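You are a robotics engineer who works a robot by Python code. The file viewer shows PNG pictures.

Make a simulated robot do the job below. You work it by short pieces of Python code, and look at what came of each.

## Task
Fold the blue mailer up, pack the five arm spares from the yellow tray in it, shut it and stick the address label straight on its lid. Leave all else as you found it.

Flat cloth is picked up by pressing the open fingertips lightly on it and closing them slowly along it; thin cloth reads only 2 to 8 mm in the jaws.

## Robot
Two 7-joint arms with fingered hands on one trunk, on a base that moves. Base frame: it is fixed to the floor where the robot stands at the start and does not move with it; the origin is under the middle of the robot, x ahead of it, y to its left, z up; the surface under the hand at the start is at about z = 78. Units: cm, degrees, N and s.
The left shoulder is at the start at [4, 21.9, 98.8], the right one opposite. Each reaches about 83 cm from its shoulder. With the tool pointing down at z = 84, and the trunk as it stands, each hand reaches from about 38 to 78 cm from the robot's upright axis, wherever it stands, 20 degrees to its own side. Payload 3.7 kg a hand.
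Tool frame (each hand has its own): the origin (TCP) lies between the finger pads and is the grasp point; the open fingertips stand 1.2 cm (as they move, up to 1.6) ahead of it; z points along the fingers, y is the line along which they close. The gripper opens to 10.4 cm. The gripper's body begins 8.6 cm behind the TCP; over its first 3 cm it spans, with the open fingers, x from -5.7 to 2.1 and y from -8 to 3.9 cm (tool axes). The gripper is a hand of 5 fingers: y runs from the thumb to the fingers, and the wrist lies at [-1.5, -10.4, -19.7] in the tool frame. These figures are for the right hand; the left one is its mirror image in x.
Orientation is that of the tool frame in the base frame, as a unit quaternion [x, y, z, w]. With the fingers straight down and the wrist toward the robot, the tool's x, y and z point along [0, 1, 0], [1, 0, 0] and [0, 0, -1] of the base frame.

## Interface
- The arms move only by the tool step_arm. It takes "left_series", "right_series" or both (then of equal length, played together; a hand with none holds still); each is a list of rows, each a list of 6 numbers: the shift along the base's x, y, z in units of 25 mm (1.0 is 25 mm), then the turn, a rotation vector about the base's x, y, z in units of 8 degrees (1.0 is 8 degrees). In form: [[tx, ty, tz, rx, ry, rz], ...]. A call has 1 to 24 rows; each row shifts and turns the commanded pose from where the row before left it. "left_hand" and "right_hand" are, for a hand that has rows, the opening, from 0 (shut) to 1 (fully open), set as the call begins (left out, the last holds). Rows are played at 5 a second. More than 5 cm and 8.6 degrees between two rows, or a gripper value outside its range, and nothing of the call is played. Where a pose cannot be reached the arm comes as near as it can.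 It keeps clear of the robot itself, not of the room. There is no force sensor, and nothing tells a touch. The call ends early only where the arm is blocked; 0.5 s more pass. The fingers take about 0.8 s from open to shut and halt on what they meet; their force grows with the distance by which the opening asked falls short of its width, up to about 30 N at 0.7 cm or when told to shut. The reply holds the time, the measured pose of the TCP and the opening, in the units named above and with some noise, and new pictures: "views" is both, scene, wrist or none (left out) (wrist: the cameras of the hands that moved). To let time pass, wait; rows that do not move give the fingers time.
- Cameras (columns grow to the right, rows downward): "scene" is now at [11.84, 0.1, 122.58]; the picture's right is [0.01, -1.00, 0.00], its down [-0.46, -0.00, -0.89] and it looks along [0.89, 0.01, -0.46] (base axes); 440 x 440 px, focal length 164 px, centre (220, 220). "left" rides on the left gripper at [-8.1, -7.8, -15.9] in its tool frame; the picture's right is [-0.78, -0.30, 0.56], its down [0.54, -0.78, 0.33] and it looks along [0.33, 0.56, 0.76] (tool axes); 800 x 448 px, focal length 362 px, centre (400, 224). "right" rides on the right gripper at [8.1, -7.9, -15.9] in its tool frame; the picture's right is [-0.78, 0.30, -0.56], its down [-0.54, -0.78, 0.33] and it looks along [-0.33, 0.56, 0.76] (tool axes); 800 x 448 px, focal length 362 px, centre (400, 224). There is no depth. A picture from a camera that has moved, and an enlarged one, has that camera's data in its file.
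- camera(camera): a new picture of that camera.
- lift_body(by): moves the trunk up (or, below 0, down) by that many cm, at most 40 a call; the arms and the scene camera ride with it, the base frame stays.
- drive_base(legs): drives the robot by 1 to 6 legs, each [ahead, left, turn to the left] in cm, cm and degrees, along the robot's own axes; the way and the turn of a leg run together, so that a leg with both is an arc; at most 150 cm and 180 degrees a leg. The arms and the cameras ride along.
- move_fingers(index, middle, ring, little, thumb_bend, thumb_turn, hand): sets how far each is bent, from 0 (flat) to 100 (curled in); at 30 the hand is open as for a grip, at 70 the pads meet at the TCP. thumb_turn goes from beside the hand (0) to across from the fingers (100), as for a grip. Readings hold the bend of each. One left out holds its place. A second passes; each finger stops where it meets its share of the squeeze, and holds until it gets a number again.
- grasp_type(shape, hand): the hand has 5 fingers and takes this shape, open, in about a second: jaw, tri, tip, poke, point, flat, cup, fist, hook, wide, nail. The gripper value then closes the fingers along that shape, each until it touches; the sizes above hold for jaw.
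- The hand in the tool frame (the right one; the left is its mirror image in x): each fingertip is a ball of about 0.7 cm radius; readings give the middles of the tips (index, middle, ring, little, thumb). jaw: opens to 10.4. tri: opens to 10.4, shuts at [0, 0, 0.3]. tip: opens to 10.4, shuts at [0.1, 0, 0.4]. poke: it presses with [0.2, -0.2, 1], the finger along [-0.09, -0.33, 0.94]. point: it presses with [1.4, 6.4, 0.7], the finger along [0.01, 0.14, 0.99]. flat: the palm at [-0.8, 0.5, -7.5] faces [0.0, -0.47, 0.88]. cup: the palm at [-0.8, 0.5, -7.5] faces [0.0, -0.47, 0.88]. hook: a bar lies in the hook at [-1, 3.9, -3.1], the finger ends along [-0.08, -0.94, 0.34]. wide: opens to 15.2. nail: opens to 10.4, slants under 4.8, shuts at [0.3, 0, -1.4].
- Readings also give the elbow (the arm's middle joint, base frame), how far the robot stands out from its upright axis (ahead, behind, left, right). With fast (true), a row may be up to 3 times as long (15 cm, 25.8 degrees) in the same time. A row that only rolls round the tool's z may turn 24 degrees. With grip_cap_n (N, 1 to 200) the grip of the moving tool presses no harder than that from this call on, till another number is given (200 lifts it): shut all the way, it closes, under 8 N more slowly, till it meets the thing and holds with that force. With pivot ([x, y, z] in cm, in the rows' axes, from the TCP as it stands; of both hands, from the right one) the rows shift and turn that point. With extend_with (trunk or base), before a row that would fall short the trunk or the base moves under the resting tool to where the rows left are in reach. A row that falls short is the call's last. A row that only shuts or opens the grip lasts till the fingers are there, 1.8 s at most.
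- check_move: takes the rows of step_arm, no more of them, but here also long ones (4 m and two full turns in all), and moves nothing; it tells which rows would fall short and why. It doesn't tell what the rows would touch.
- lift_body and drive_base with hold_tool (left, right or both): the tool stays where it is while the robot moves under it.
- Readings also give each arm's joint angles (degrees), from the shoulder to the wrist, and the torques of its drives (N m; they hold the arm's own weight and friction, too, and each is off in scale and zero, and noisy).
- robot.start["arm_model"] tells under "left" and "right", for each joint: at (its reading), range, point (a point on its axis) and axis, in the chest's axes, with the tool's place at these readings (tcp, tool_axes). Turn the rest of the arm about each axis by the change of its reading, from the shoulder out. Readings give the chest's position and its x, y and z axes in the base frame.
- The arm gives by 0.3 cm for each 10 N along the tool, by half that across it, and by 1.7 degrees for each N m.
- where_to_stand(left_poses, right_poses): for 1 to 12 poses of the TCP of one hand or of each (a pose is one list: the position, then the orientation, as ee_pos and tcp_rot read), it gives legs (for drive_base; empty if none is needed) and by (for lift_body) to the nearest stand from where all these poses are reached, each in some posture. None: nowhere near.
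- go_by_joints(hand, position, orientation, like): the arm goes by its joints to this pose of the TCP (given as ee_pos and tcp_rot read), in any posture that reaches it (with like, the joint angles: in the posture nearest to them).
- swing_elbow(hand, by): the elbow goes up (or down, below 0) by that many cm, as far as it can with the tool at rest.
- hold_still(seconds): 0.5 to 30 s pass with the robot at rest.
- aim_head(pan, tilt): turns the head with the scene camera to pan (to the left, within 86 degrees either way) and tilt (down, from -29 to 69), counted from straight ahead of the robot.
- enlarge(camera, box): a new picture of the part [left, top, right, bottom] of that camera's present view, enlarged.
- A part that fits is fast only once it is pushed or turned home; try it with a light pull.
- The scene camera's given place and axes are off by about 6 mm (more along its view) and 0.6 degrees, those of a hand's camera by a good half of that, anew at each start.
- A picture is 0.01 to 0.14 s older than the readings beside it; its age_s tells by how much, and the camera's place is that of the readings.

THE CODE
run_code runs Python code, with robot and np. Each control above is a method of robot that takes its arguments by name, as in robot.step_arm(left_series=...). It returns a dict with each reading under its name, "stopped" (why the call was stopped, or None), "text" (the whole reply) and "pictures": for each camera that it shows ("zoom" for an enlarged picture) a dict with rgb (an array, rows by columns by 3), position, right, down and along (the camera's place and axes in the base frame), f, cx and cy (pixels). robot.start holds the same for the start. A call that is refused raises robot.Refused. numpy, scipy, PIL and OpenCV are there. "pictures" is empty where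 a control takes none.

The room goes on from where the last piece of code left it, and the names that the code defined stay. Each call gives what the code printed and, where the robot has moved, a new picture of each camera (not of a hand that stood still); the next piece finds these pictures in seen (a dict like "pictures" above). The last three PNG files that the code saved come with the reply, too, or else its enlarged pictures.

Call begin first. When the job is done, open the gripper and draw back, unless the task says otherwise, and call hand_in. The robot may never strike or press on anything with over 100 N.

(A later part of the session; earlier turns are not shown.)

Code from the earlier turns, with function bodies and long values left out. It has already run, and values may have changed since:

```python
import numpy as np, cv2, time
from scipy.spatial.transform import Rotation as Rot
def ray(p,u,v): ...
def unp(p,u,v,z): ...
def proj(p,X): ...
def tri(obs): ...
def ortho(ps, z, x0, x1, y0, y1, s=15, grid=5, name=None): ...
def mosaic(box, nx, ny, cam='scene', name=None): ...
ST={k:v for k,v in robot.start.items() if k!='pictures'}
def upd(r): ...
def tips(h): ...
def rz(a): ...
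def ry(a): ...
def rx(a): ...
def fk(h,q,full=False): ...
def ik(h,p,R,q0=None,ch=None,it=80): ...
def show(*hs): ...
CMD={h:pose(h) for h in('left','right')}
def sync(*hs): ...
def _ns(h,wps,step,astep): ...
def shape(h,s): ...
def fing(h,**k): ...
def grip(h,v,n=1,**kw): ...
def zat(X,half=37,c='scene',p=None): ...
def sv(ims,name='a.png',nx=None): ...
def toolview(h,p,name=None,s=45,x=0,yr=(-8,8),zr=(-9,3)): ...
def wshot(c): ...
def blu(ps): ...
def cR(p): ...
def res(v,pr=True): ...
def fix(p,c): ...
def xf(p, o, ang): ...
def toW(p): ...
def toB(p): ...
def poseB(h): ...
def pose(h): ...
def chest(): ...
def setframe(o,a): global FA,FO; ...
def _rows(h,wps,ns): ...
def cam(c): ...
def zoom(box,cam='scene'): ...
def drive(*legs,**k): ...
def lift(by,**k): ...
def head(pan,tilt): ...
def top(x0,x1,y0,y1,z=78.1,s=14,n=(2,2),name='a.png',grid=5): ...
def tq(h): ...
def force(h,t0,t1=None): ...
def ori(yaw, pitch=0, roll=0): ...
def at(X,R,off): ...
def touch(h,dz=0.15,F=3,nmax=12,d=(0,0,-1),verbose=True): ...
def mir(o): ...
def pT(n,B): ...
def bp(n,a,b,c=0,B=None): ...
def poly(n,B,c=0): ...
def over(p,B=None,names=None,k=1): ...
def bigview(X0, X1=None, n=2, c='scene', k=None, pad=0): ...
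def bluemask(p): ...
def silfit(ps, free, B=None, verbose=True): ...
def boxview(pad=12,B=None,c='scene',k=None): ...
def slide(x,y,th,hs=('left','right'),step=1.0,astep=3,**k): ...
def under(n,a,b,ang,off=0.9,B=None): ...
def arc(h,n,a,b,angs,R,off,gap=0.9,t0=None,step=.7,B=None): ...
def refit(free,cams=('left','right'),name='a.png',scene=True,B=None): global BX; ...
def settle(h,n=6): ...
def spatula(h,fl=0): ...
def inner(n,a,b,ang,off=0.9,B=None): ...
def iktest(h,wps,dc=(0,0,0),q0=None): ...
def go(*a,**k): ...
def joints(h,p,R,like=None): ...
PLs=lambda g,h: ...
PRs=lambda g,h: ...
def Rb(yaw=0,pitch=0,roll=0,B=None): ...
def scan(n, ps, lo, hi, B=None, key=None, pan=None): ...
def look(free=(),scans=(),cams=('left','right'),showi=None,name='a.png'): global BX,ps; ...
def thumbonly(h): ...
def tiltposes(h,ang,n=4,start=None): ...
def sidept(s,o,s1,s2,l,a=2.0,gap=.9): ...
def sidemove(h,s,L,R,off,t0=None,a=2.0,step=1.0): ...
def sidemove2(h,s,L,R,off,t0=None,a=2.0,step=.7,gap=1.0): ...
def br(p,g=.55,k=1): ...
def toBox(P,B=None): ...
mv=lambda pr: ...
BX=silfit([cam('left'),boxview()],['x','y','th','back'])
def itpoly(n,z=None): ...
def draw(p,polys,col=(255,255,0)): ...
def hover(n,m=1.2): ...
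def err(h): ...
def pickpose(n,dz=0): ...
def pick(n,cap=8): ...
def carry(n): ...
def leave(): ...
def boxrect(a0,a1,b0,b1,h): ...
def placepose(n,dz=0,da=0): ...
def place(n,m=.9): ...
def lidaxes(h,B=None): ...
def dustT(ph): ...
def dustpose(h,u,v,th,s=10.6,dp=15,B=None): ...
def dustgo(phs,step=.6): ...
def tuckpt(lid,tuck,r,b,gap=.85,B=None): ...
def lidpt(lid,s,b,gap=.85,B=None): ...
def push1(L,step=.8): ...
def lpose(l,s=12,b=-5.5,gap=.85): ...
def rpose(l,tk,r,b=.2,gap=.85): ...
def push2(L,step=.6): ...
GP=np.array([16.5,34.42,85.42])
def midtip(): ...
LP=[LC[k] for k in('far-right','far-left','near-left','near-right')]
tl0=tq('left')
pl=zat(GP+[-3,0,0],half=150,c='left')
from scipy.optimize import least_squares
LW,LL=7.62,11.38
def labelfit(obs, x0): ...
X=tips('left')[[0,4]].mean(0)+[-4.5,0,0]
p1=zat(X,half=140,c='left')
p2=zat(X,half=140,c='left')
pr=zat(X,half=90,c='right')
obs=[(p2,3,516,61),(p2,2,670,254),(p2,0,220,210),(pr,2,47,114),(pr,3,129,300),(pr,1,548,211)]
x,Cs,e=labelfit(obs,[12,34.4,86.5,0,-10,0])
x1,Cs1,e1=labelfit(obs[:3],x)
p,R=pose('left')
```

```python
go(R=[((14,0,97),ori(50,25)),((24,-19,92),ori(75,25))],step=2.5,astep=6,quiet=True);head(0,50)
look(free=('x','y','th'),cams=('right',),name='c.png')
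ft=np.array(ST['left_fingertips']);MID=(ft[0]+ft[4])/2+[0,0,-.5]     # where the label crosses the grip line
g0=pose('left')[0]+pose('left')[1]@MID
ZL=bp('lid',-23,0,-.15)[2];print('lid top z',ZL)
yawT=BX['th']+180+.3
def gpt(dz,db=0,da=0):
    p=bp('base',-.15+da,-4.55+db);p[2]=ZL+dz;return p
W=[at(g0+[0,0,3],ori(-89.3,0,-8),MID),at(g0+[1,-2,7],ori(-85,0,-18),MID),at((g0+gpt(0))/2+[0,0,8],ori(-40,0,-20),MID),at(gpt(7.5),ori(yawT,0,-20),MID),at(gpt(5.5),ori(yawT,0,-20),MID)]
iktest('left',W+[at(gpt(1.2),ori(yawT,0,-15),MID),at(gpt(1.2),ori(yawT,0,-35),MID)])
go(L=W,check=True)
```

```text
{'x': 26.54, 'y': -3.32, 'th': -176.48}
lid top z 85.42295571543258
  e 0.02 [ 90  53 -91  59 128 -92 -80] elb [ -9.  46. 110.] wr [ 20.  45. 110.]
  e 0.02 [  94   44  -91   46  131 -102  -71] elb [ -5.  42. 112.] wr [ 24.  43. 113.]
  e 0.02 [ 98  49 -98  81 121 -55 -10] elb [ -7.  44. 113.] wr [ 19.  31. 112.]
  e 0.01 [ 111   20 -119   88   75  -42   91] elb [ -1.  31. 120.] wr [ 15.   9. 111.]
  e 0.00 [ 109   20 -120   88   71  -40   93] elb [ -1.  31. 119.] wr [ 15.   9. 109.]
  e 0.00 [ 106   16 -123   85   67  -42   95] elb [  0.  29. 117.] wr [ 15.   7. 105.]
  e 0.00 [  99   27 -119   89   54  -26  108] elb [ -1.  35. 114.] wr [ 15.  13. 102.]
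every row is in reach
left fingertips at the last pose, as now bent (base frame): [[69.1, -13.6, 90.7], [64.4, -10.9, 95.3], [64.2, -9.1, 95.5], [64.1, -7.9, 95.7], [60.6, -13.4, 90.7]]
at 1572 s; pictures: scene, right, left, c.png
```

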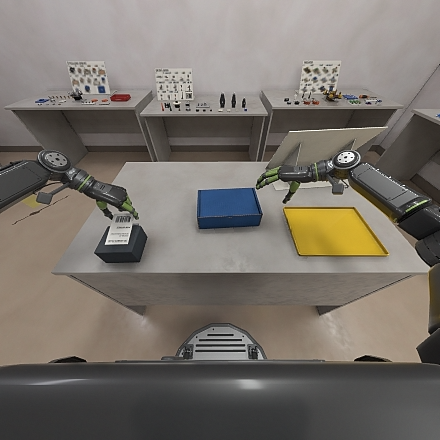

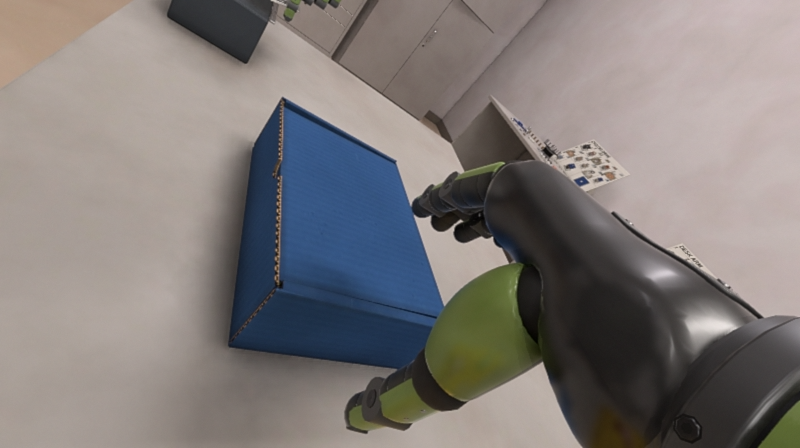

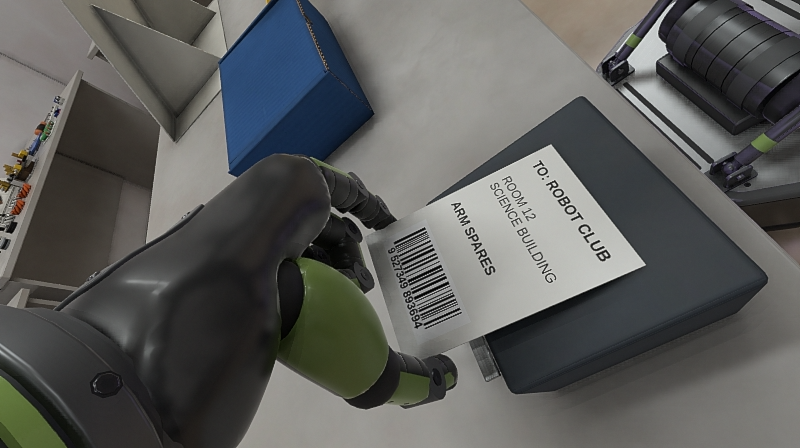

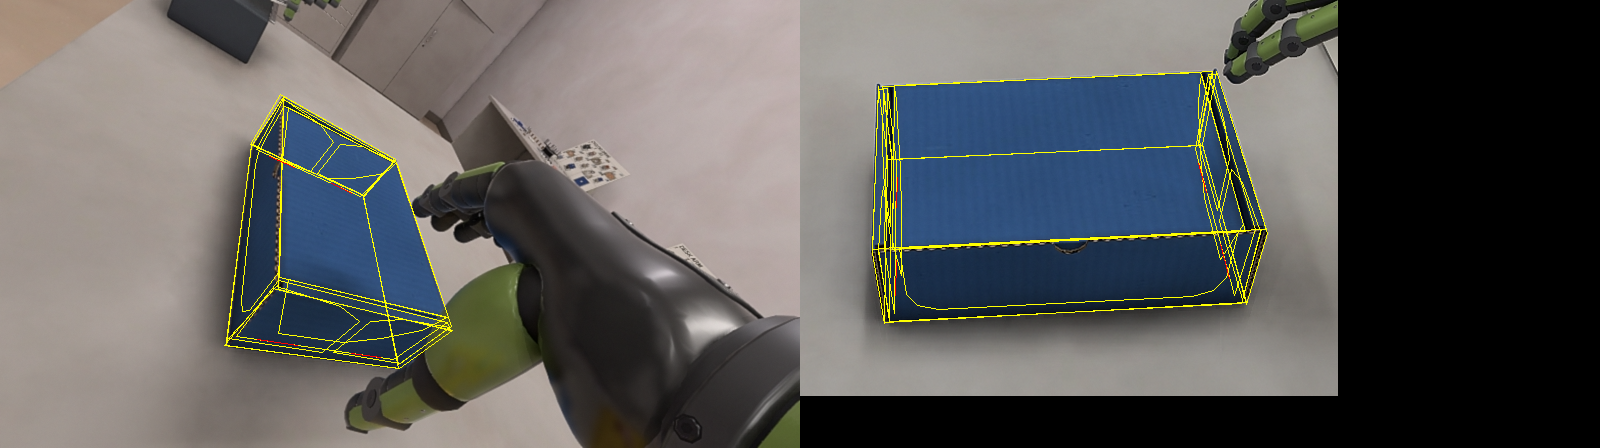

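```python
go(L=W,step=2.2,astep=6.5);print(ST['left_grip_width'])
X=bp('base',0,0,9.5)
pl=zat(X,half=170,c='left');pr=zat(X,half=130,c='right')
TGT=[bp('base',-.15+sa*LW/2,sb*LL/2,ZL-78.15) for sa,sb in((-1,-1),(1,-1),(1,1),(-1,1))]
sv([draw(pl,[TGT]),draw(pr,[TGT])],'v.png',2)
```

```text
left at [26.07  0.92 90.77] err [-0.25 -0.25  0.  ] aerr [ 0.5 -0.1 -0.3] w 6.85
6.85
at 1582 s; pictures: scene, left, v.png
```

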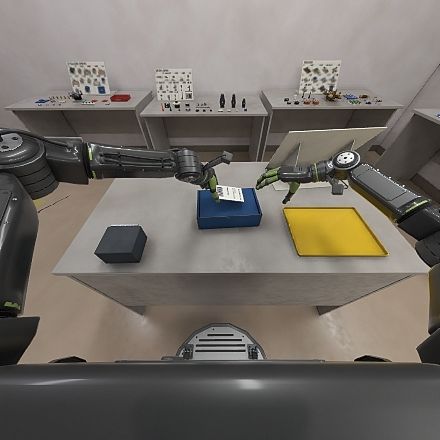

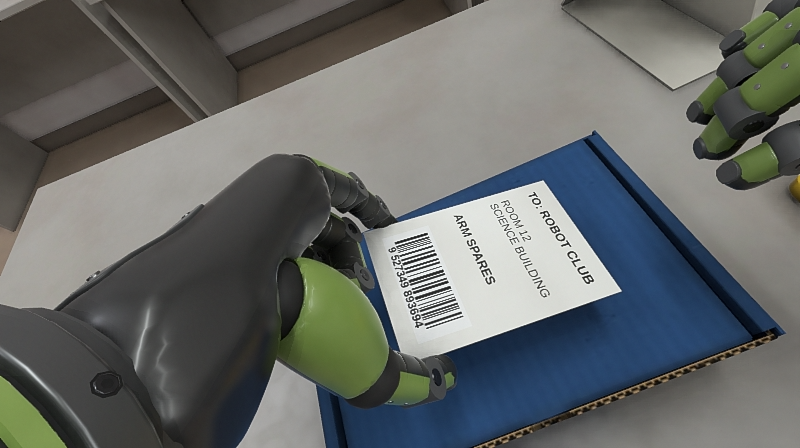

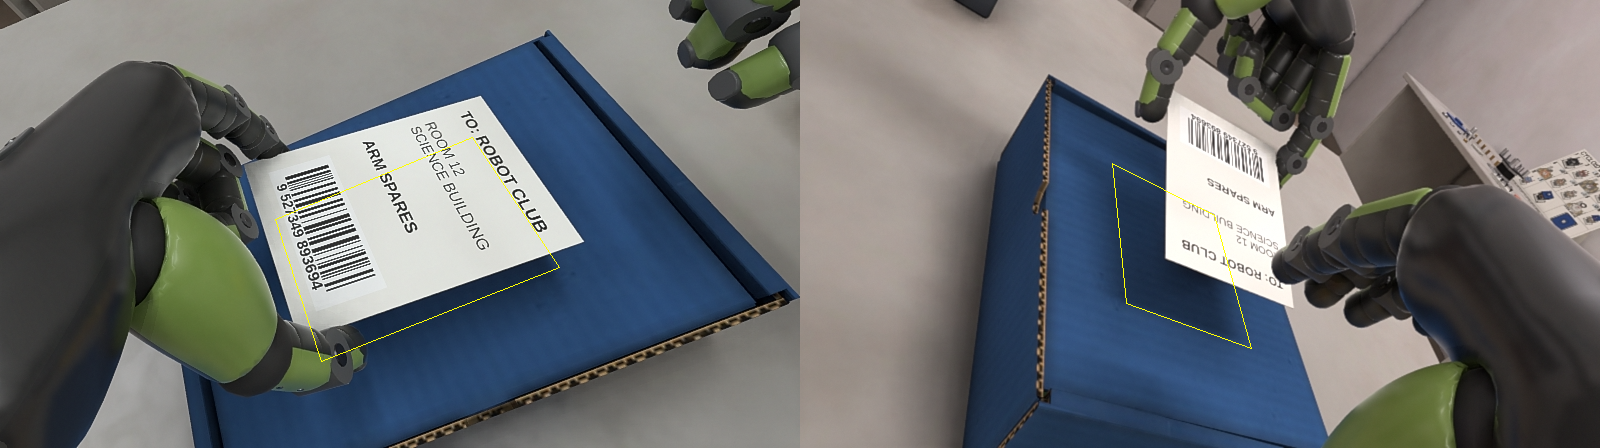

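```python
obs=[(pl,3,481,96),(pl,2,584,241),(pl,0,244,163),(pr,2,366,259),(pr,3,493,308)]
x,Cs,e=labelfit(obs,[26.5,-3.3,89.5,93.6,-10,0]);print(x.round(2),e,[toBox(c).round(2) for c in Cs])
print('yaw vs box',x[3]-(BX['th']+270))
print([toBox(t).round(2) for t in tips('left')[[0,4]]])
# check of the box's heading in the left view itself
print('right wall',[toBox(unp(pl,u,v,85.6)).round(2) for u,v in((549,31),(799,292))],'back edge',[toBox(unp(pl,u,v,85.6)).round(2) for u,v in((300,146),(533,41))])
```

```text
[ 26.51  -3.73  90.37  94.67 -14.97  -2.05] 1.8003864899210915 [array([-3.64, -5.13, 13.82]), array([ 3.98, -5.05, 13.56]), array([ 3.76,  5.94, 10.62]), array([-3.86,  5.86, 10.88])]
yaw vs box 1.1543420845622592
[array([-4.23, -4.09, 12.33]), array([ 4.46, -4.21, 12.27])]
right wall [array([-8.2 , 12.58,  7.45]), array([ 7.65, 12.73,  7.45])] back edge [array([-7.67, -2.99,  7.45]), array([-8.  , 11.5 ,  7.45])]
at 1582 s; pictures: none, as the robot has not moved
```

```python
p,R=CMD['left'];g=p+R@MID;bdir=bp('base',0,1)-bp('base',0,0)
R2=ori(yawT-.6,0,-24)
go(L=[at(g+[0,0,-2.2]-bdir*.3,R2,MID),at(g+[0,0,-3.3]-bdir*.35,R2,MID),at(g+[0,0,-3.9]-bdir*.45,R2,MID)],step=.6,astep=3)
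print([toBox(t).round(2) for t in tips('left')[[0,4]]],ST['left_grip_width'])
X=bp('base',0,0,8)
pl=zat(X,half=170,c='left');pr=zat(X,half=110,c='right')
sv([draw(pl,[TGT]),draw(pr,[TGT])],'v.png',2)
```

```text
left at [26.11  1.44 87.17] err [-0.18 -0.16  0.3 ] aerr [ 0.4 -0.  -0.1] w 6.85
[array([-4.3 , -4.56,  8.74]), array([ 4.39, -4.74,  8.68])] 6.85
at 1589 s; pictures: scene, left, v.png
```

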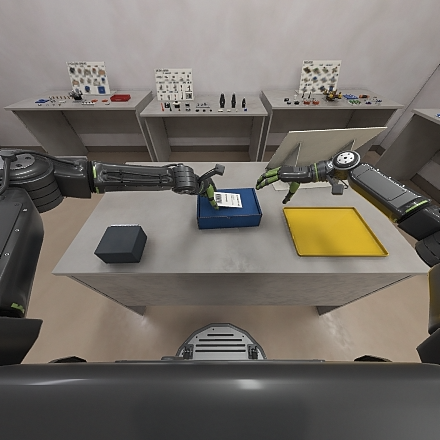

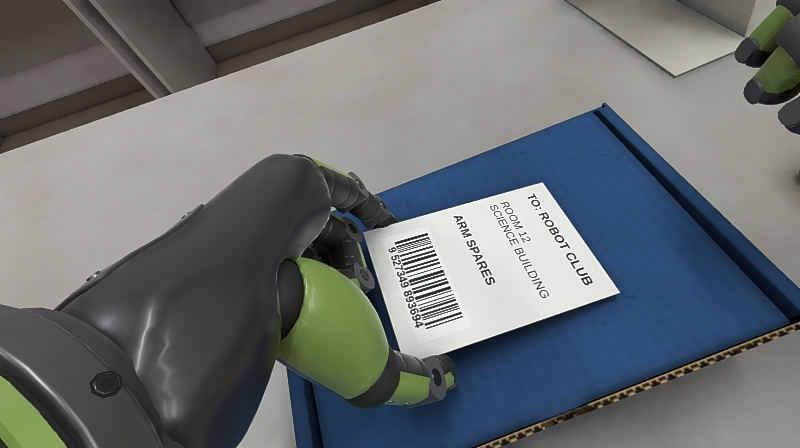

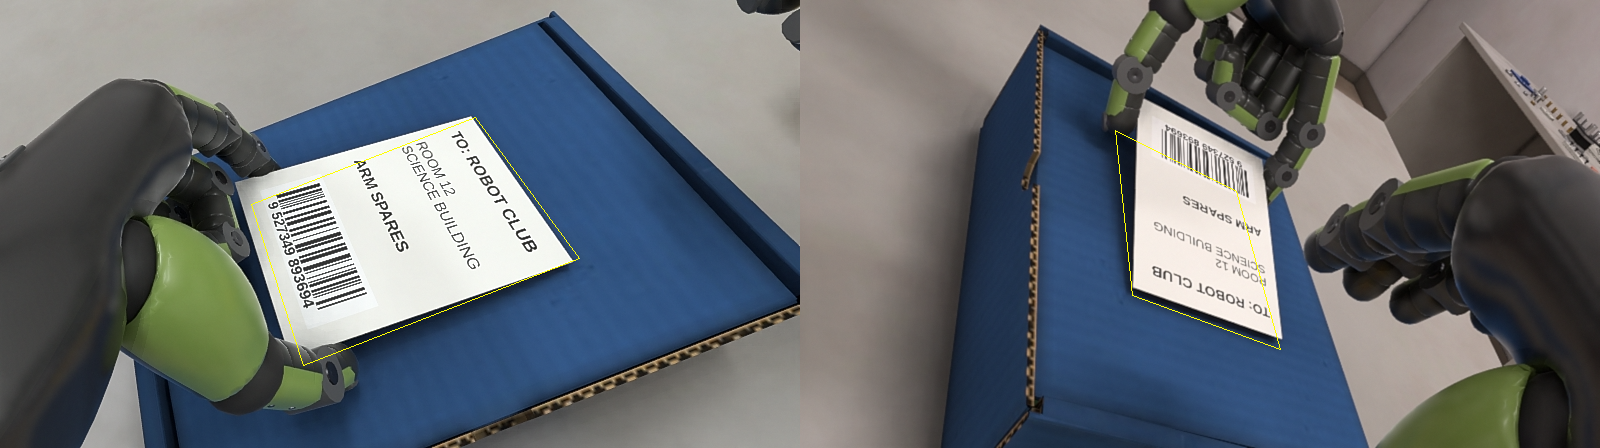

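```python
go(L=(CMD['left'][0]+[0,0,-.55],None),step=.25,quiet=True);print([toBox(t).round(2) for t in tips('left')[[0,4]]])
a1=zat(X,half=110,c='right')
grip('left',9.6/10.4,4)
a2=zat(X,half=110,c='right')
go(L=(CMD['left'][0]+[0,0,4],None),step=.8,quiet=True)
pl=zat(X,half=150,c='left');pr=zat(X,half=110,c='right')
sv([draw(a1,[TGT]),draw(a2,[TGT]),draw(pl,[TGT]),draw(pr,[TGT])],'v.png',2)
```

```text
[array([-4.42, -4.59,  8.21]), array([ 4.27, -4.74,  8.03])]
left w 9.34 [32.0, 93.0, 95.0, 96.0, 35.0, 98.0] [[0.01, 5.53, 0.28], [0.91, -0.41, -4.69], [2.5, -0.68, -5.41], [3.55, -0.81, -6.17], [-0.01, -5.52, 0.24]]
at 1601 s; pictures: scene, left, v.png
```

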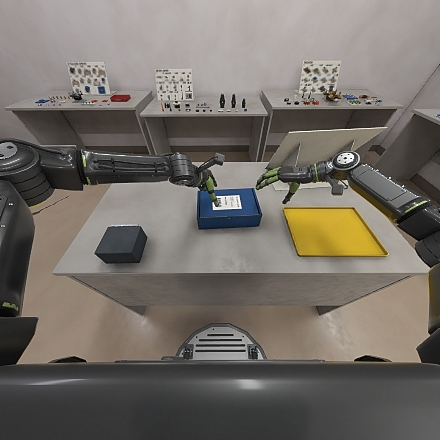

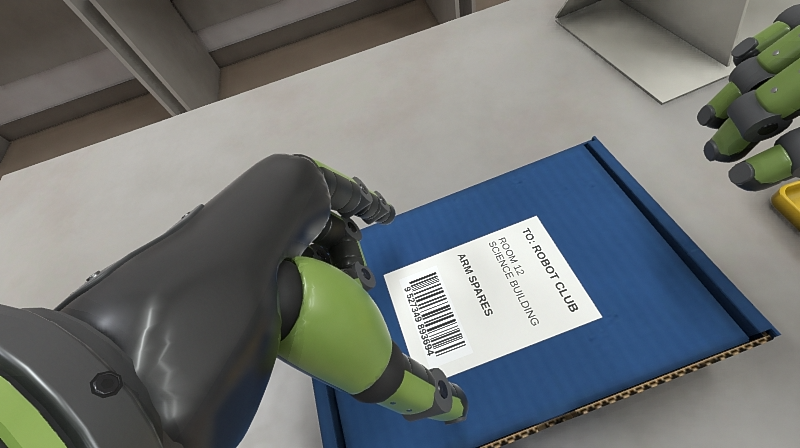

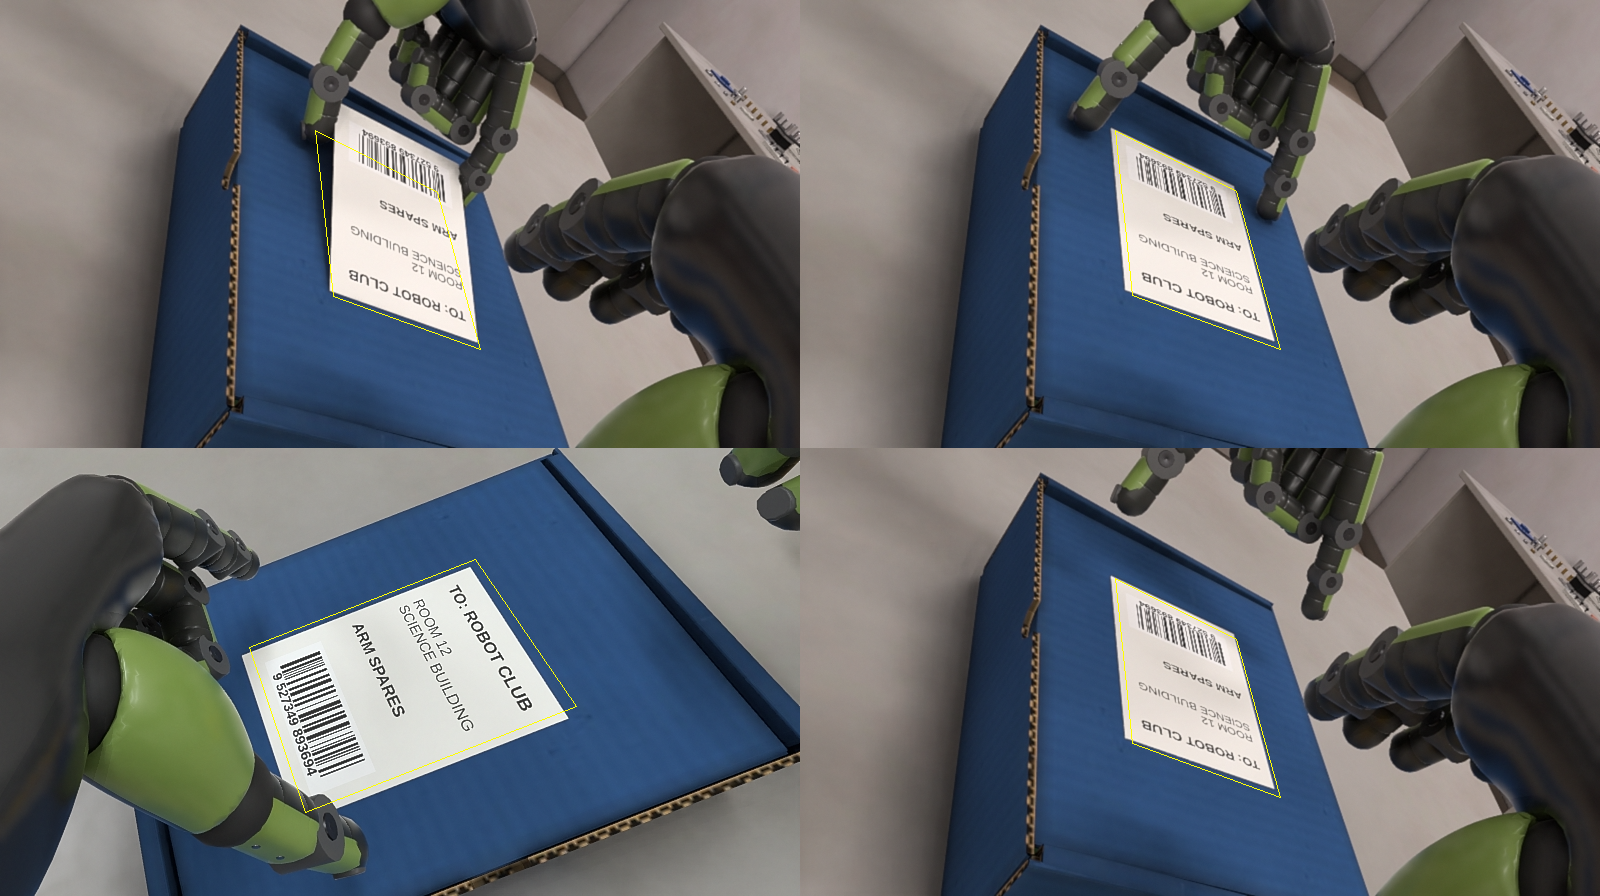

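```python
go(L=[(CMD['left'][0]+[-2,4,4],ori(-10,0,-15)),((22,14,97),ori(-60,15))],step=2.5,astep=6,quiet=True)
shape('left','jaw')
def labelangle(p,name=None):
    s=40;c=np.array([BX['x'],BX['y']])
    I=ortho([p],ZL,c[0]-11,c[0]+11,c[1]-15,c[1]+15,s=s,grid=0,name=name);A=np.array(I).astype(int)
    wht=((A.min(2)>A.max(2)*.8)&(A.min(2)>90)).astype(np.uint8);blu=((A[...,2]>A[...,0]*1.5)&(A[...,2]>40)).astype(np.uint8)
    n,lab,st,ce=cv2.connectedComponentsWithStats(cv2.morphologyEx(wht,cv2.MORPH_CLOSE,np.ones((15,15),np.uint8)))
    k=min([i for i in range(1,n) if st[i,4]>20000],key=lambda i:np.hypot(*(ce[i]-[15*s,11*s])))
    (u,v),(w,h),a=cv2.minAreaRect(np.argwhere(lab==k)[:,::-1].astype(np.float32))
    a=(-a+45)%90-45;P=np.array([c[0]+11-v/s,c[1]+15-u/s,ZL])
    # far edge of the lid
    us=np.arange(6*s,24*s,4);vs=[np.argmax(blu[:,u_]) for u_ in us];ab=-np.degrees(np.arctan(np.polyfit(us,vs,1)[0]))
    print('label',round(w/s,2),round(h/s,2),'angle',round(a,2),'lid back edge',round(ab,2),'centre',toBox(P).round(2))
pb=boxview(k=6);labelangle(pb,'a.png')
shape('right','poke');settle('right');print(ST['right_fingertips'])
```

```text
left jaw [32.0, 35.0, 36.0, 41.0, 29.0, 99.0] [[-0.54, 5.46, 0.38], [1.13, 5.26, 0.52], [2.91, 5.12, 0.19], [4.38, 4.71, -1.41], [0.04, -5.92, 0.21]]
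label 7.9 11.45 angle 3.45 lid back edge 3.56 centre [ 0.21 -0.58  7.27]
right poke [70.0, 92.0, 92.0, 92.0, 100.0, 89.0] [[0.2, 0.23, 0.32], [-0.8, -0.42, -4.49], [-2.46, -0.71, -5.1], [-3.82, -0.9, -5.62], [1.32, 0.32, -3.63]]
[[0.21, 0.1, 0.34], [-0.97, -0.41, -4.72], [-2.55, -0.66, -5.5], [-3.8, -1.01, -6.22], [0.62, -0.34, -4.1]]
at 1615 s; pictures: scene, right, left, a.png
```

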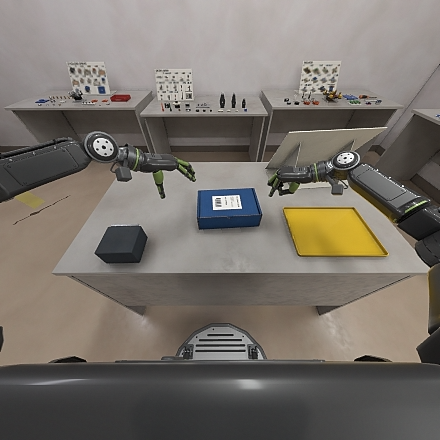

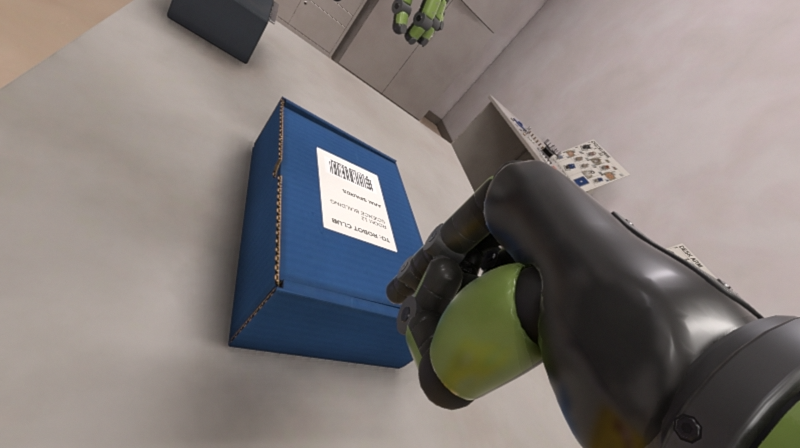

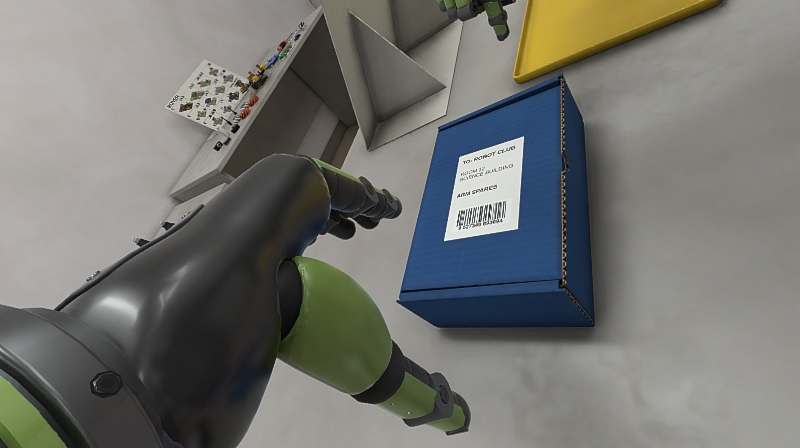

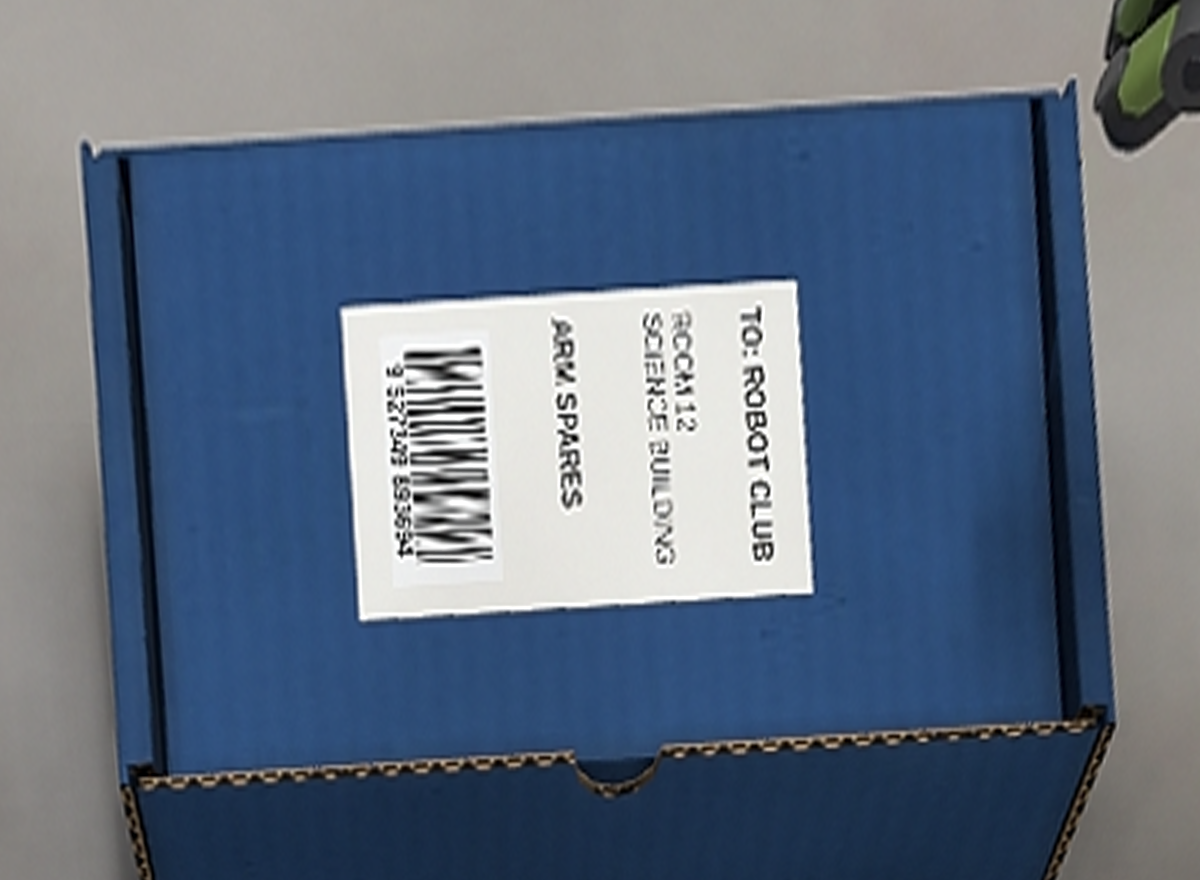

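```python
PO=np.array(ST['right_fingertips'][0]);RP=Rb(45,15)
def lp(a,b,dz): return bp('lid',-15.2-(7.9+a),b,-.15-.7-dz)
go(R=[at(lp(.2,6,6),Rb(55,18),PO),at(lp(.2,-.5,2.5),RP,PO),at(lp(.2,-.5,.45),RP,PO)],step=1.5,astep=5)
t0=touch('right',dz=.15,F=10,nmax=10);print(ST['right_fingertips'][0],ST['right_bend'])
upd(robot.hold_still(seconds=1.5))
DZP=CMD['right'][0][2]-at(lp(.2,-.5,0),RP,PO)[0][2];print('dz',DZP)
sv([zat(X,half=110,c='left')],'v.png',1)
```

```text
right at [26.18 -3.24 86.69] err [-0.16 -0.13 -0.18] aerr [-0.2  0.2  0.3] w 0.0
[26.34 -3.11 86.72] [-0.27 -0.05 -0.21] tipz [86.21 90.39] F [-0.31  0.21  0.65]
[26.34 -3.11 86.57] [ 0.02  0.02 -0.15] tipz [86.12 90.3 ] F [ 0.47 -0.5   0.06]
[26.34 -3.11 86.42] [ 0.02  0.02 -0.04] tipz [86.23 90.26] F [-0.77 -0.26  3.1 ]
[26.34 -3.11 86.27] [-0.03 -0.14  0.15] tipz [86.27 90.3 ] F [-2.03 -1.02  5.71]
[26.34 -3.11 86.12] [-0.01 -0.12  0.31] tipz [86.28 90.3 ] F [-2.42 -1.03  9.42]
[26.34 -3.11 85.97] [-0.02 -0.13  0.47] tipz [86.29 90.31] F [-3.72 -3.61 11.52]
[0.2, -0.03, 0.15] [71.0, 93.0, 95.0, 96.0, 100.0, 100.0]
dz -0.450115825804815
at 1630 s; pictures: scene, right, v.png
```

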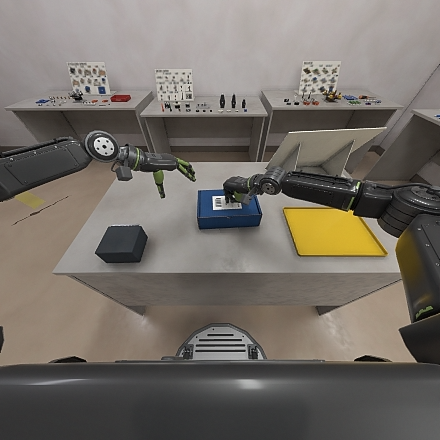

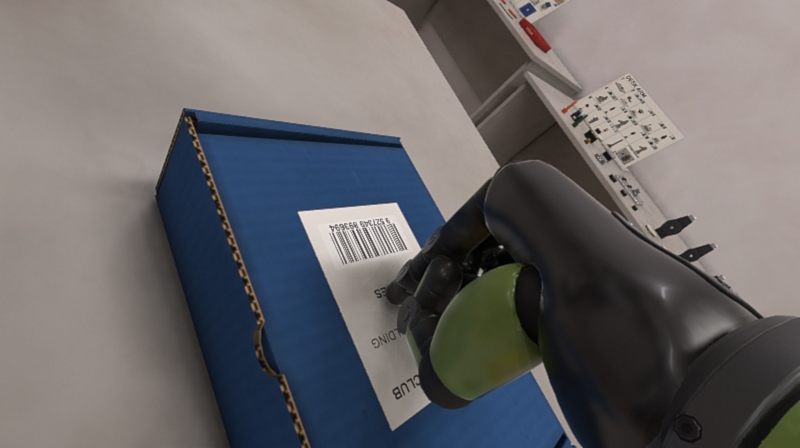

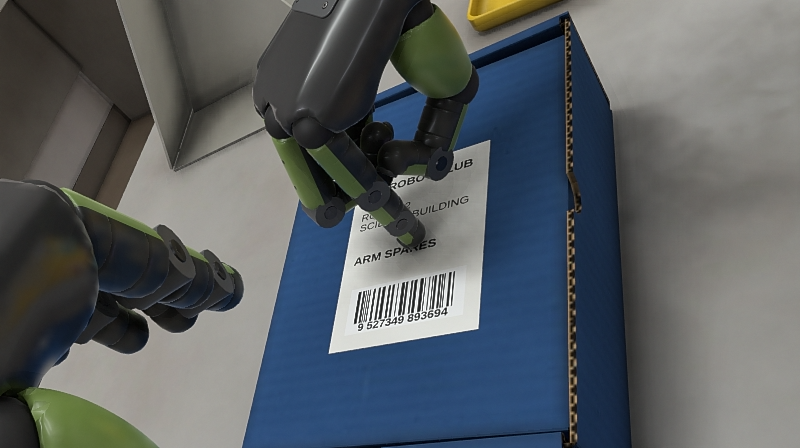

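```python
pts=[]
for j,b in enumerate((-5.2,-2.85,-.5,1.85,4.2)):
    row=[(-2.6,b),(.2,b),(3.0,b)];pts+=row if j%2==0 else row[::-1]
for a,b in pts:
    up=(CMD['right'][0]+[0,0,1.3],None)
    go(R=[up,at(lp(a,b,.8),RP,PO),at(lp(a,b,.3),RP,PO)],step=.9,quiet=True);t0=tq('right')
    go(R=at(lp(a,b,-.45),RP,PO),step=.25,quiet=True);upd(robot.hold_still(seconds=.8))
    print((a,b),force('right',t0).round(1),ST['right_bend'][0])
go(R=(CMD['right'][0]+[0,0,2],None),step=.6,quiet=True)
sv([zat(X,half=110,c='left')],'v.png',1)
```

```text
(-2.6, -5.2) [-0.2 -0.1  8.9] 71.0
(0.2, -5.2) [-2.2 -0.5  9.5] 71.0
(3.0, -5.2) [-1.5 -1.5 10.6] 72.0
(3.0, -2.85) [0.1 0.9 7.2] 71.0
(0.2, -2.85) [-2.4 -2.2 11.4] 71.0
(-2.6, -2.85) [-0.3 -1.2 10.1] 71.0
(-2.6, -0.5) [ 1.9 -0.6  7.6] 71.0
(0.2, -0.5) [-1.7 -0.8 11.6] 71.0
(3.0, -0.5) [-0.1  1.9  8.9] 71.0
(3.0, 1.85) [1.9 2.1 6.5] 71.0
(0.2, 1.85) [-1.4 -2.1 10.6] 71.0
(-2.6, 1.85) [-3.2 -2.1 12.3] 71.0
(-2.6, 4.2) [-2.8 -2.4 10.4] 71.0
(0.2, 4.2) [-0.3  1.2 10.8] 71.0
(3.0, 4.2) [-1.6 -0.8  9.7] 71.0
at 1704 s; pictures: scene, right, v.png
```

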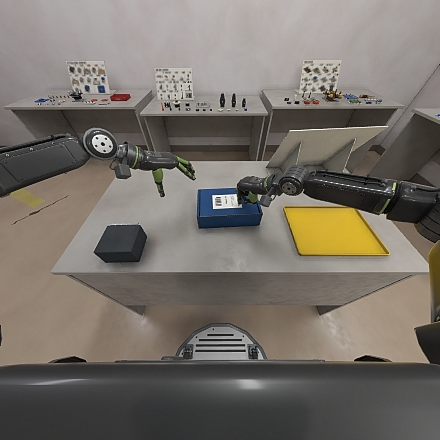

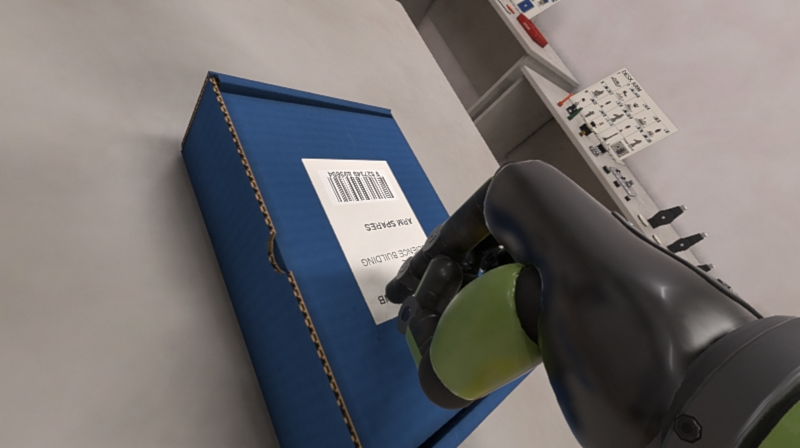

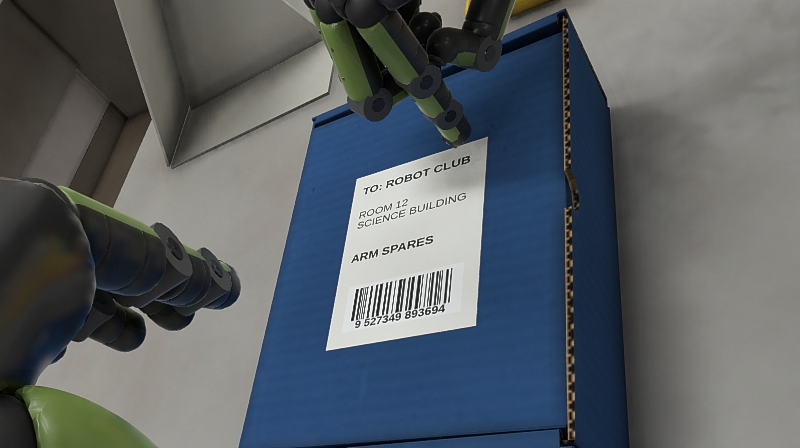

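```python
go(R=[at(lp(.2,-1.5,1.2),RP,PO),at(lp(.2,-1.5,.35),RP,PO)],step=.9,quiet=True);t0=tq('right')
b4=zat(X,half=110,c='left')
go(R=at(lp(.2,-1.5,-.2),RP,PO),step=.25,quiet=True);print(force('right',t0).round(1))
for b in(-.8,-.1,.6):
    go(R=at(lp(.2,b,-.2),RP,PO),step=.25,quiet=True);print(b,force('right',t0).round(1),toBox(tips('right')[0]).round(2))
go(R=(CMD['right'][0]+[0,0,2],None),step=.6,quiet=True)
af=zat(X,half=110,c='left')
sv([b4,af,np.abs(b4['rgb'].astype(int)-af['rgb']).clip(0,255).astype(np.uint8)],'v.png',2)
```

```text
[0.1 1.4 5.6]
-0.8 [0.2 3.8 5.8] [ 0.23 -1.1   7.82]
-0.1 [3.3 3.7 4.5] [ 0.23 -0.33  7.91]
0.6 [2.  4.  5.2] [0.58 0.53 7.89]
at 1718 s; pictures: scene, right, v.png
```

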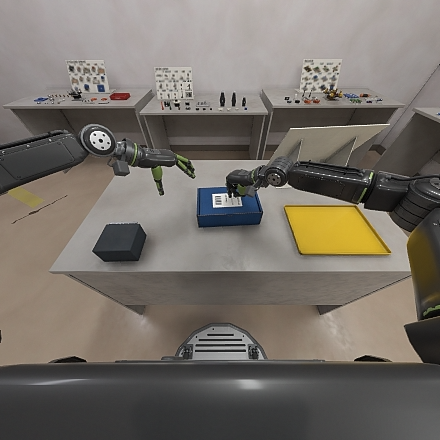

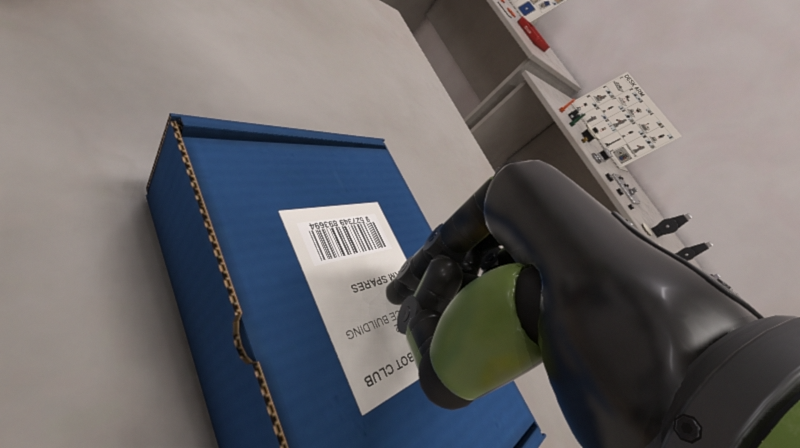

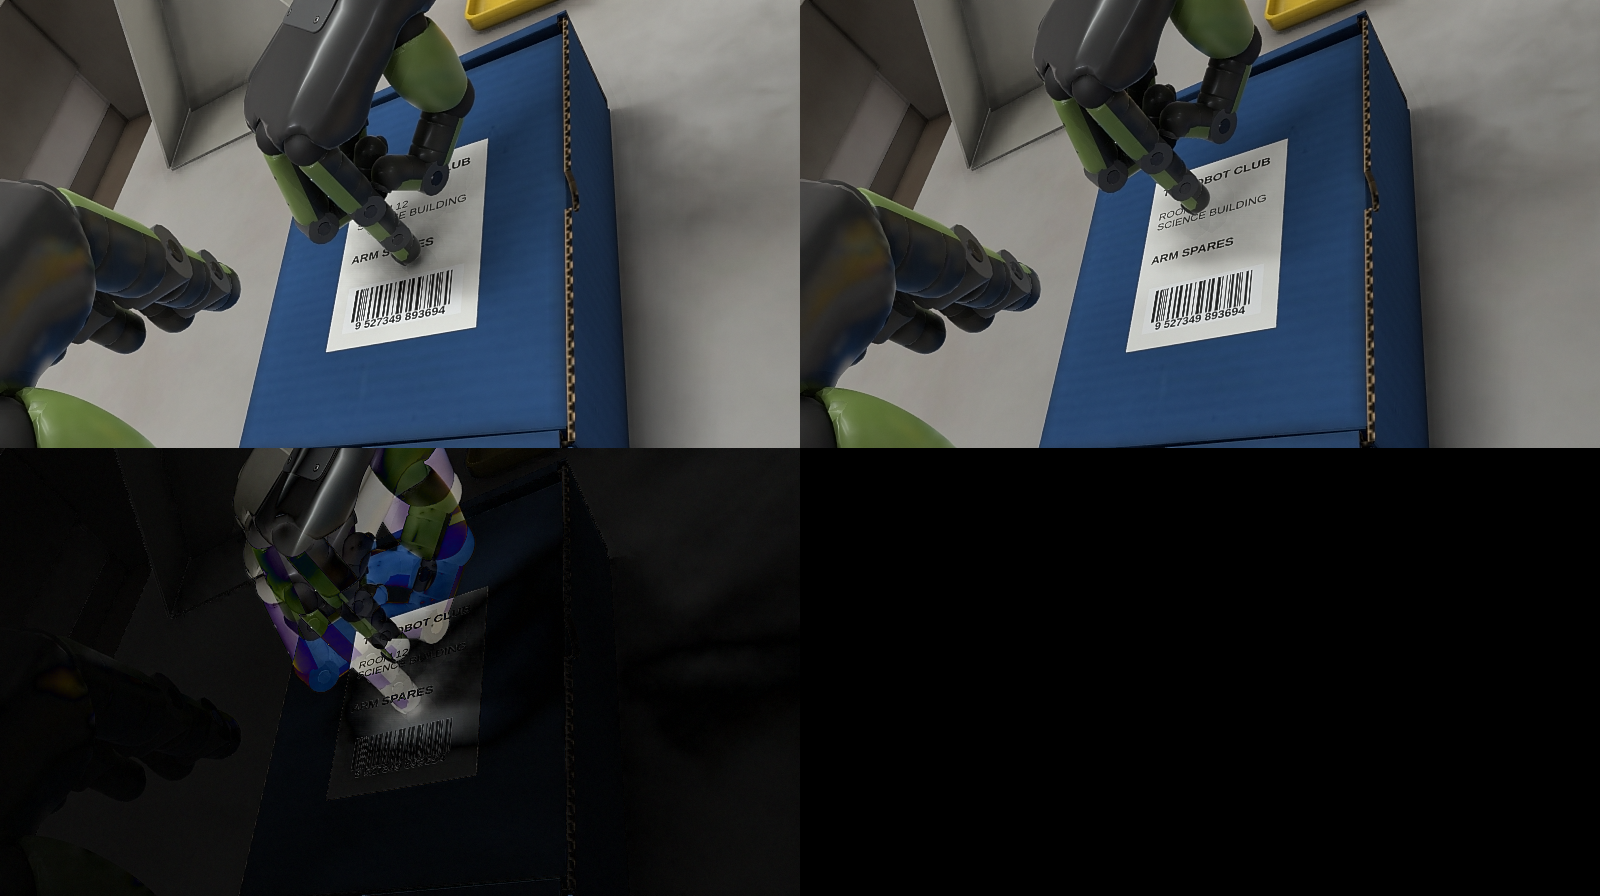

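```python
go(R=[(CMD['right'][0]+[-1,-3,5],None),((20,-22,94),ori(65,25))],step=2,astep=6,quiet=True)
shape('right','jaw');grip('right',1,2,grip_cap_n=200);grip('left',1,2,grip_cap_n=200)
upd(robot.hold_still(seconds=30))
head(0,50)
pb=boxview(k=6);labelangle(pb)
X=bp('base',0,0,4)
sv([br(zat(X,half=150,c='left')),br(zat(X,half=150,c='right'))],'v.png',2);sv([pb],'b.png',1)
ps=top(0,36,-64,46,z=79.35,s=14,n=(4,2),name='a.png',grid=5)
```

```text
right jaw [34.0, 37.0, 34.0, 40.0, 35.0, 98.0] [[0.55, 5.2, 0.47], [-1.22, 5.05, 0.4], [-2.73, 5.39, 0.18], [-4.32, 4.78, -1.51], [0.02, -5.6, 0.31]]
right w 9.7 [32.0, 30.0, 30.0, 33.0, 35.0, 98.0] [[0.56, 5.5, 0.45], [-1.1, 5.94, 0.43], [-2.62, 5.93, 0.03], [-4.24, 5.4, -1.7], [0.03, -5.94, 0.05]]
left w 9.76 [32.0, 30.0, 30.0, 30.0, 34.0, 98.0] [[-0.54, 5.46, 0.38], [1.15, 5.9, 0.41], [2.76, 6.04, -0.03], [4.25, 5.74, -1.85], [0.0, -6.04, 0.0]]
label 7.9 11.44 angle 3.47 lid back edge 3.57 centre [ 0.19 -0.59  7.27]
at 1768 s; pictures: scene, right, v.png, b.png, a.png
```

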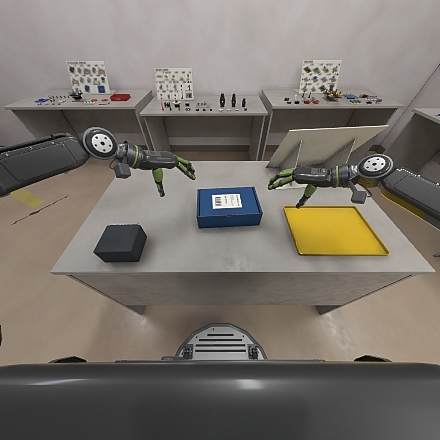

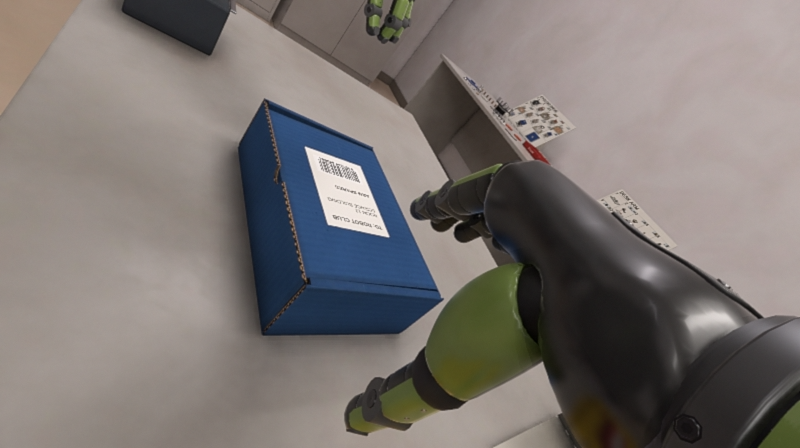

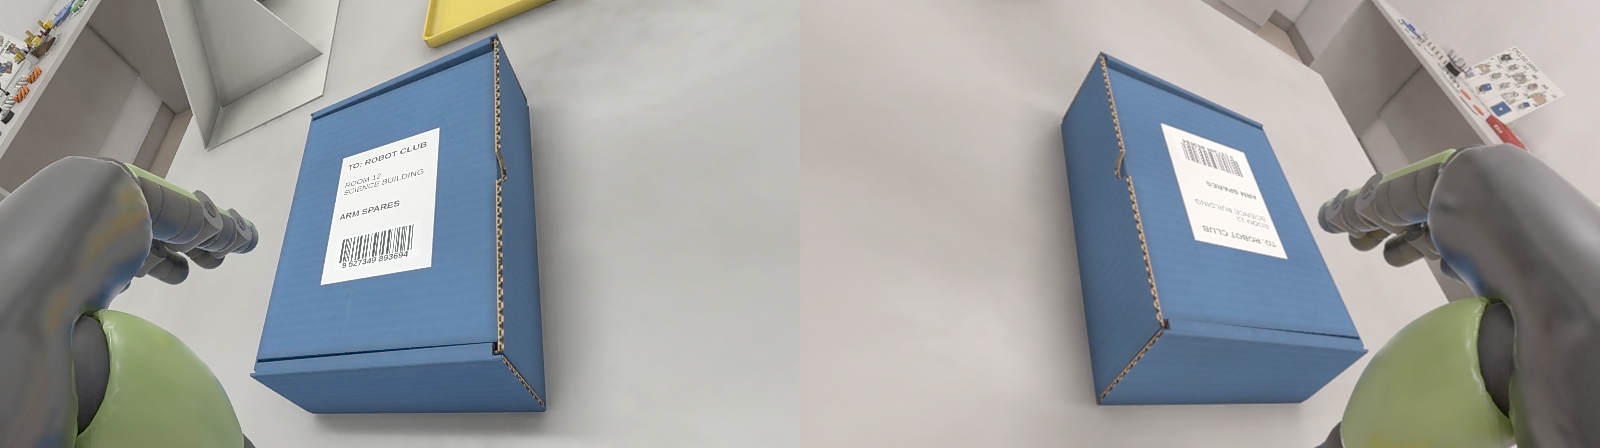

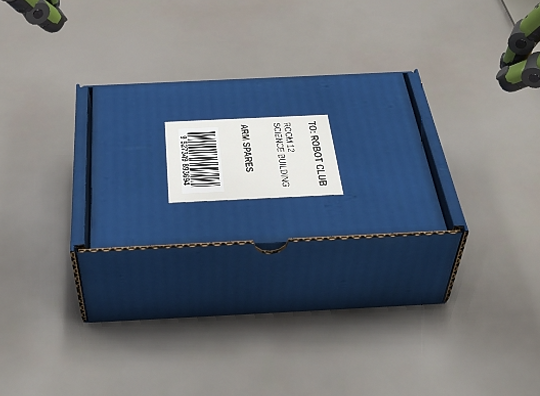

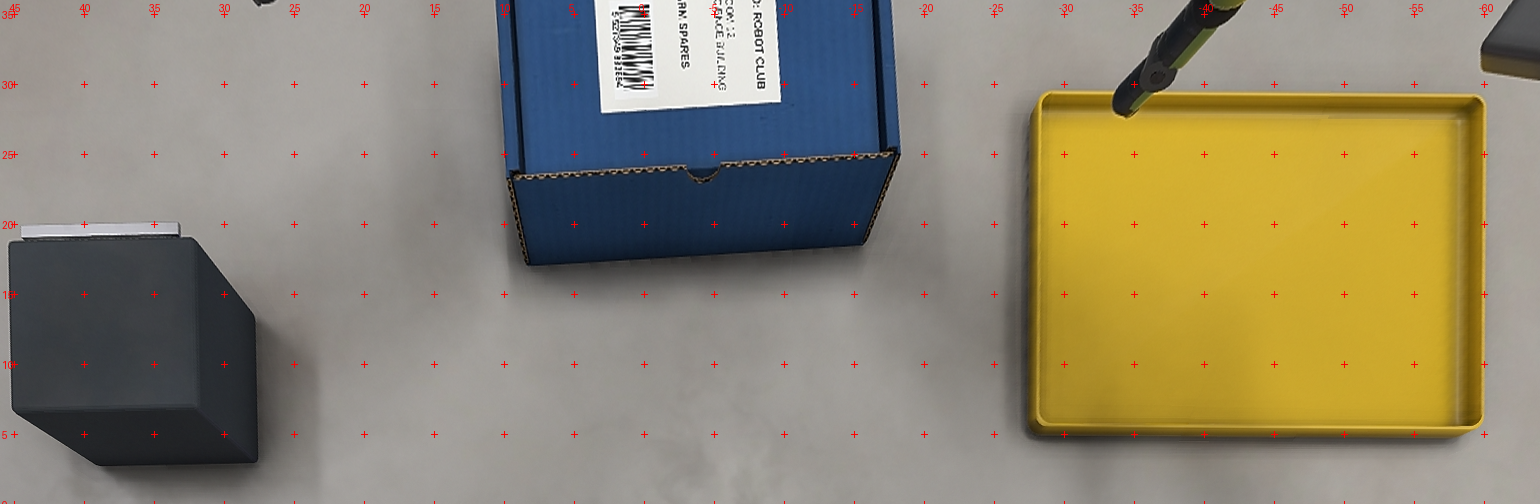

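```python
go(L=((12,20,103),ori(-45,10)),R=((12,-24,103),ori(45,10)),lh=1,rh=1,step=2.5,astep=6)
upd(robot.hold_still(seconds=3))
sv([boxview(pad=20,k=6)],'b.png',1)
```

```text
left at [ 11.71  19.75 103.24] err [-0.29 -0.25  0.24] aerr [ 0.4 -0.3 -0.3] w 9.76
right at [ 11.91 -23.92 102.62] err [-0.09  0.08 -0.38] aerr [-0.2  0.2  0. ] w 9.7
at 1778 s; pictures: scene, right, left, b.png
```

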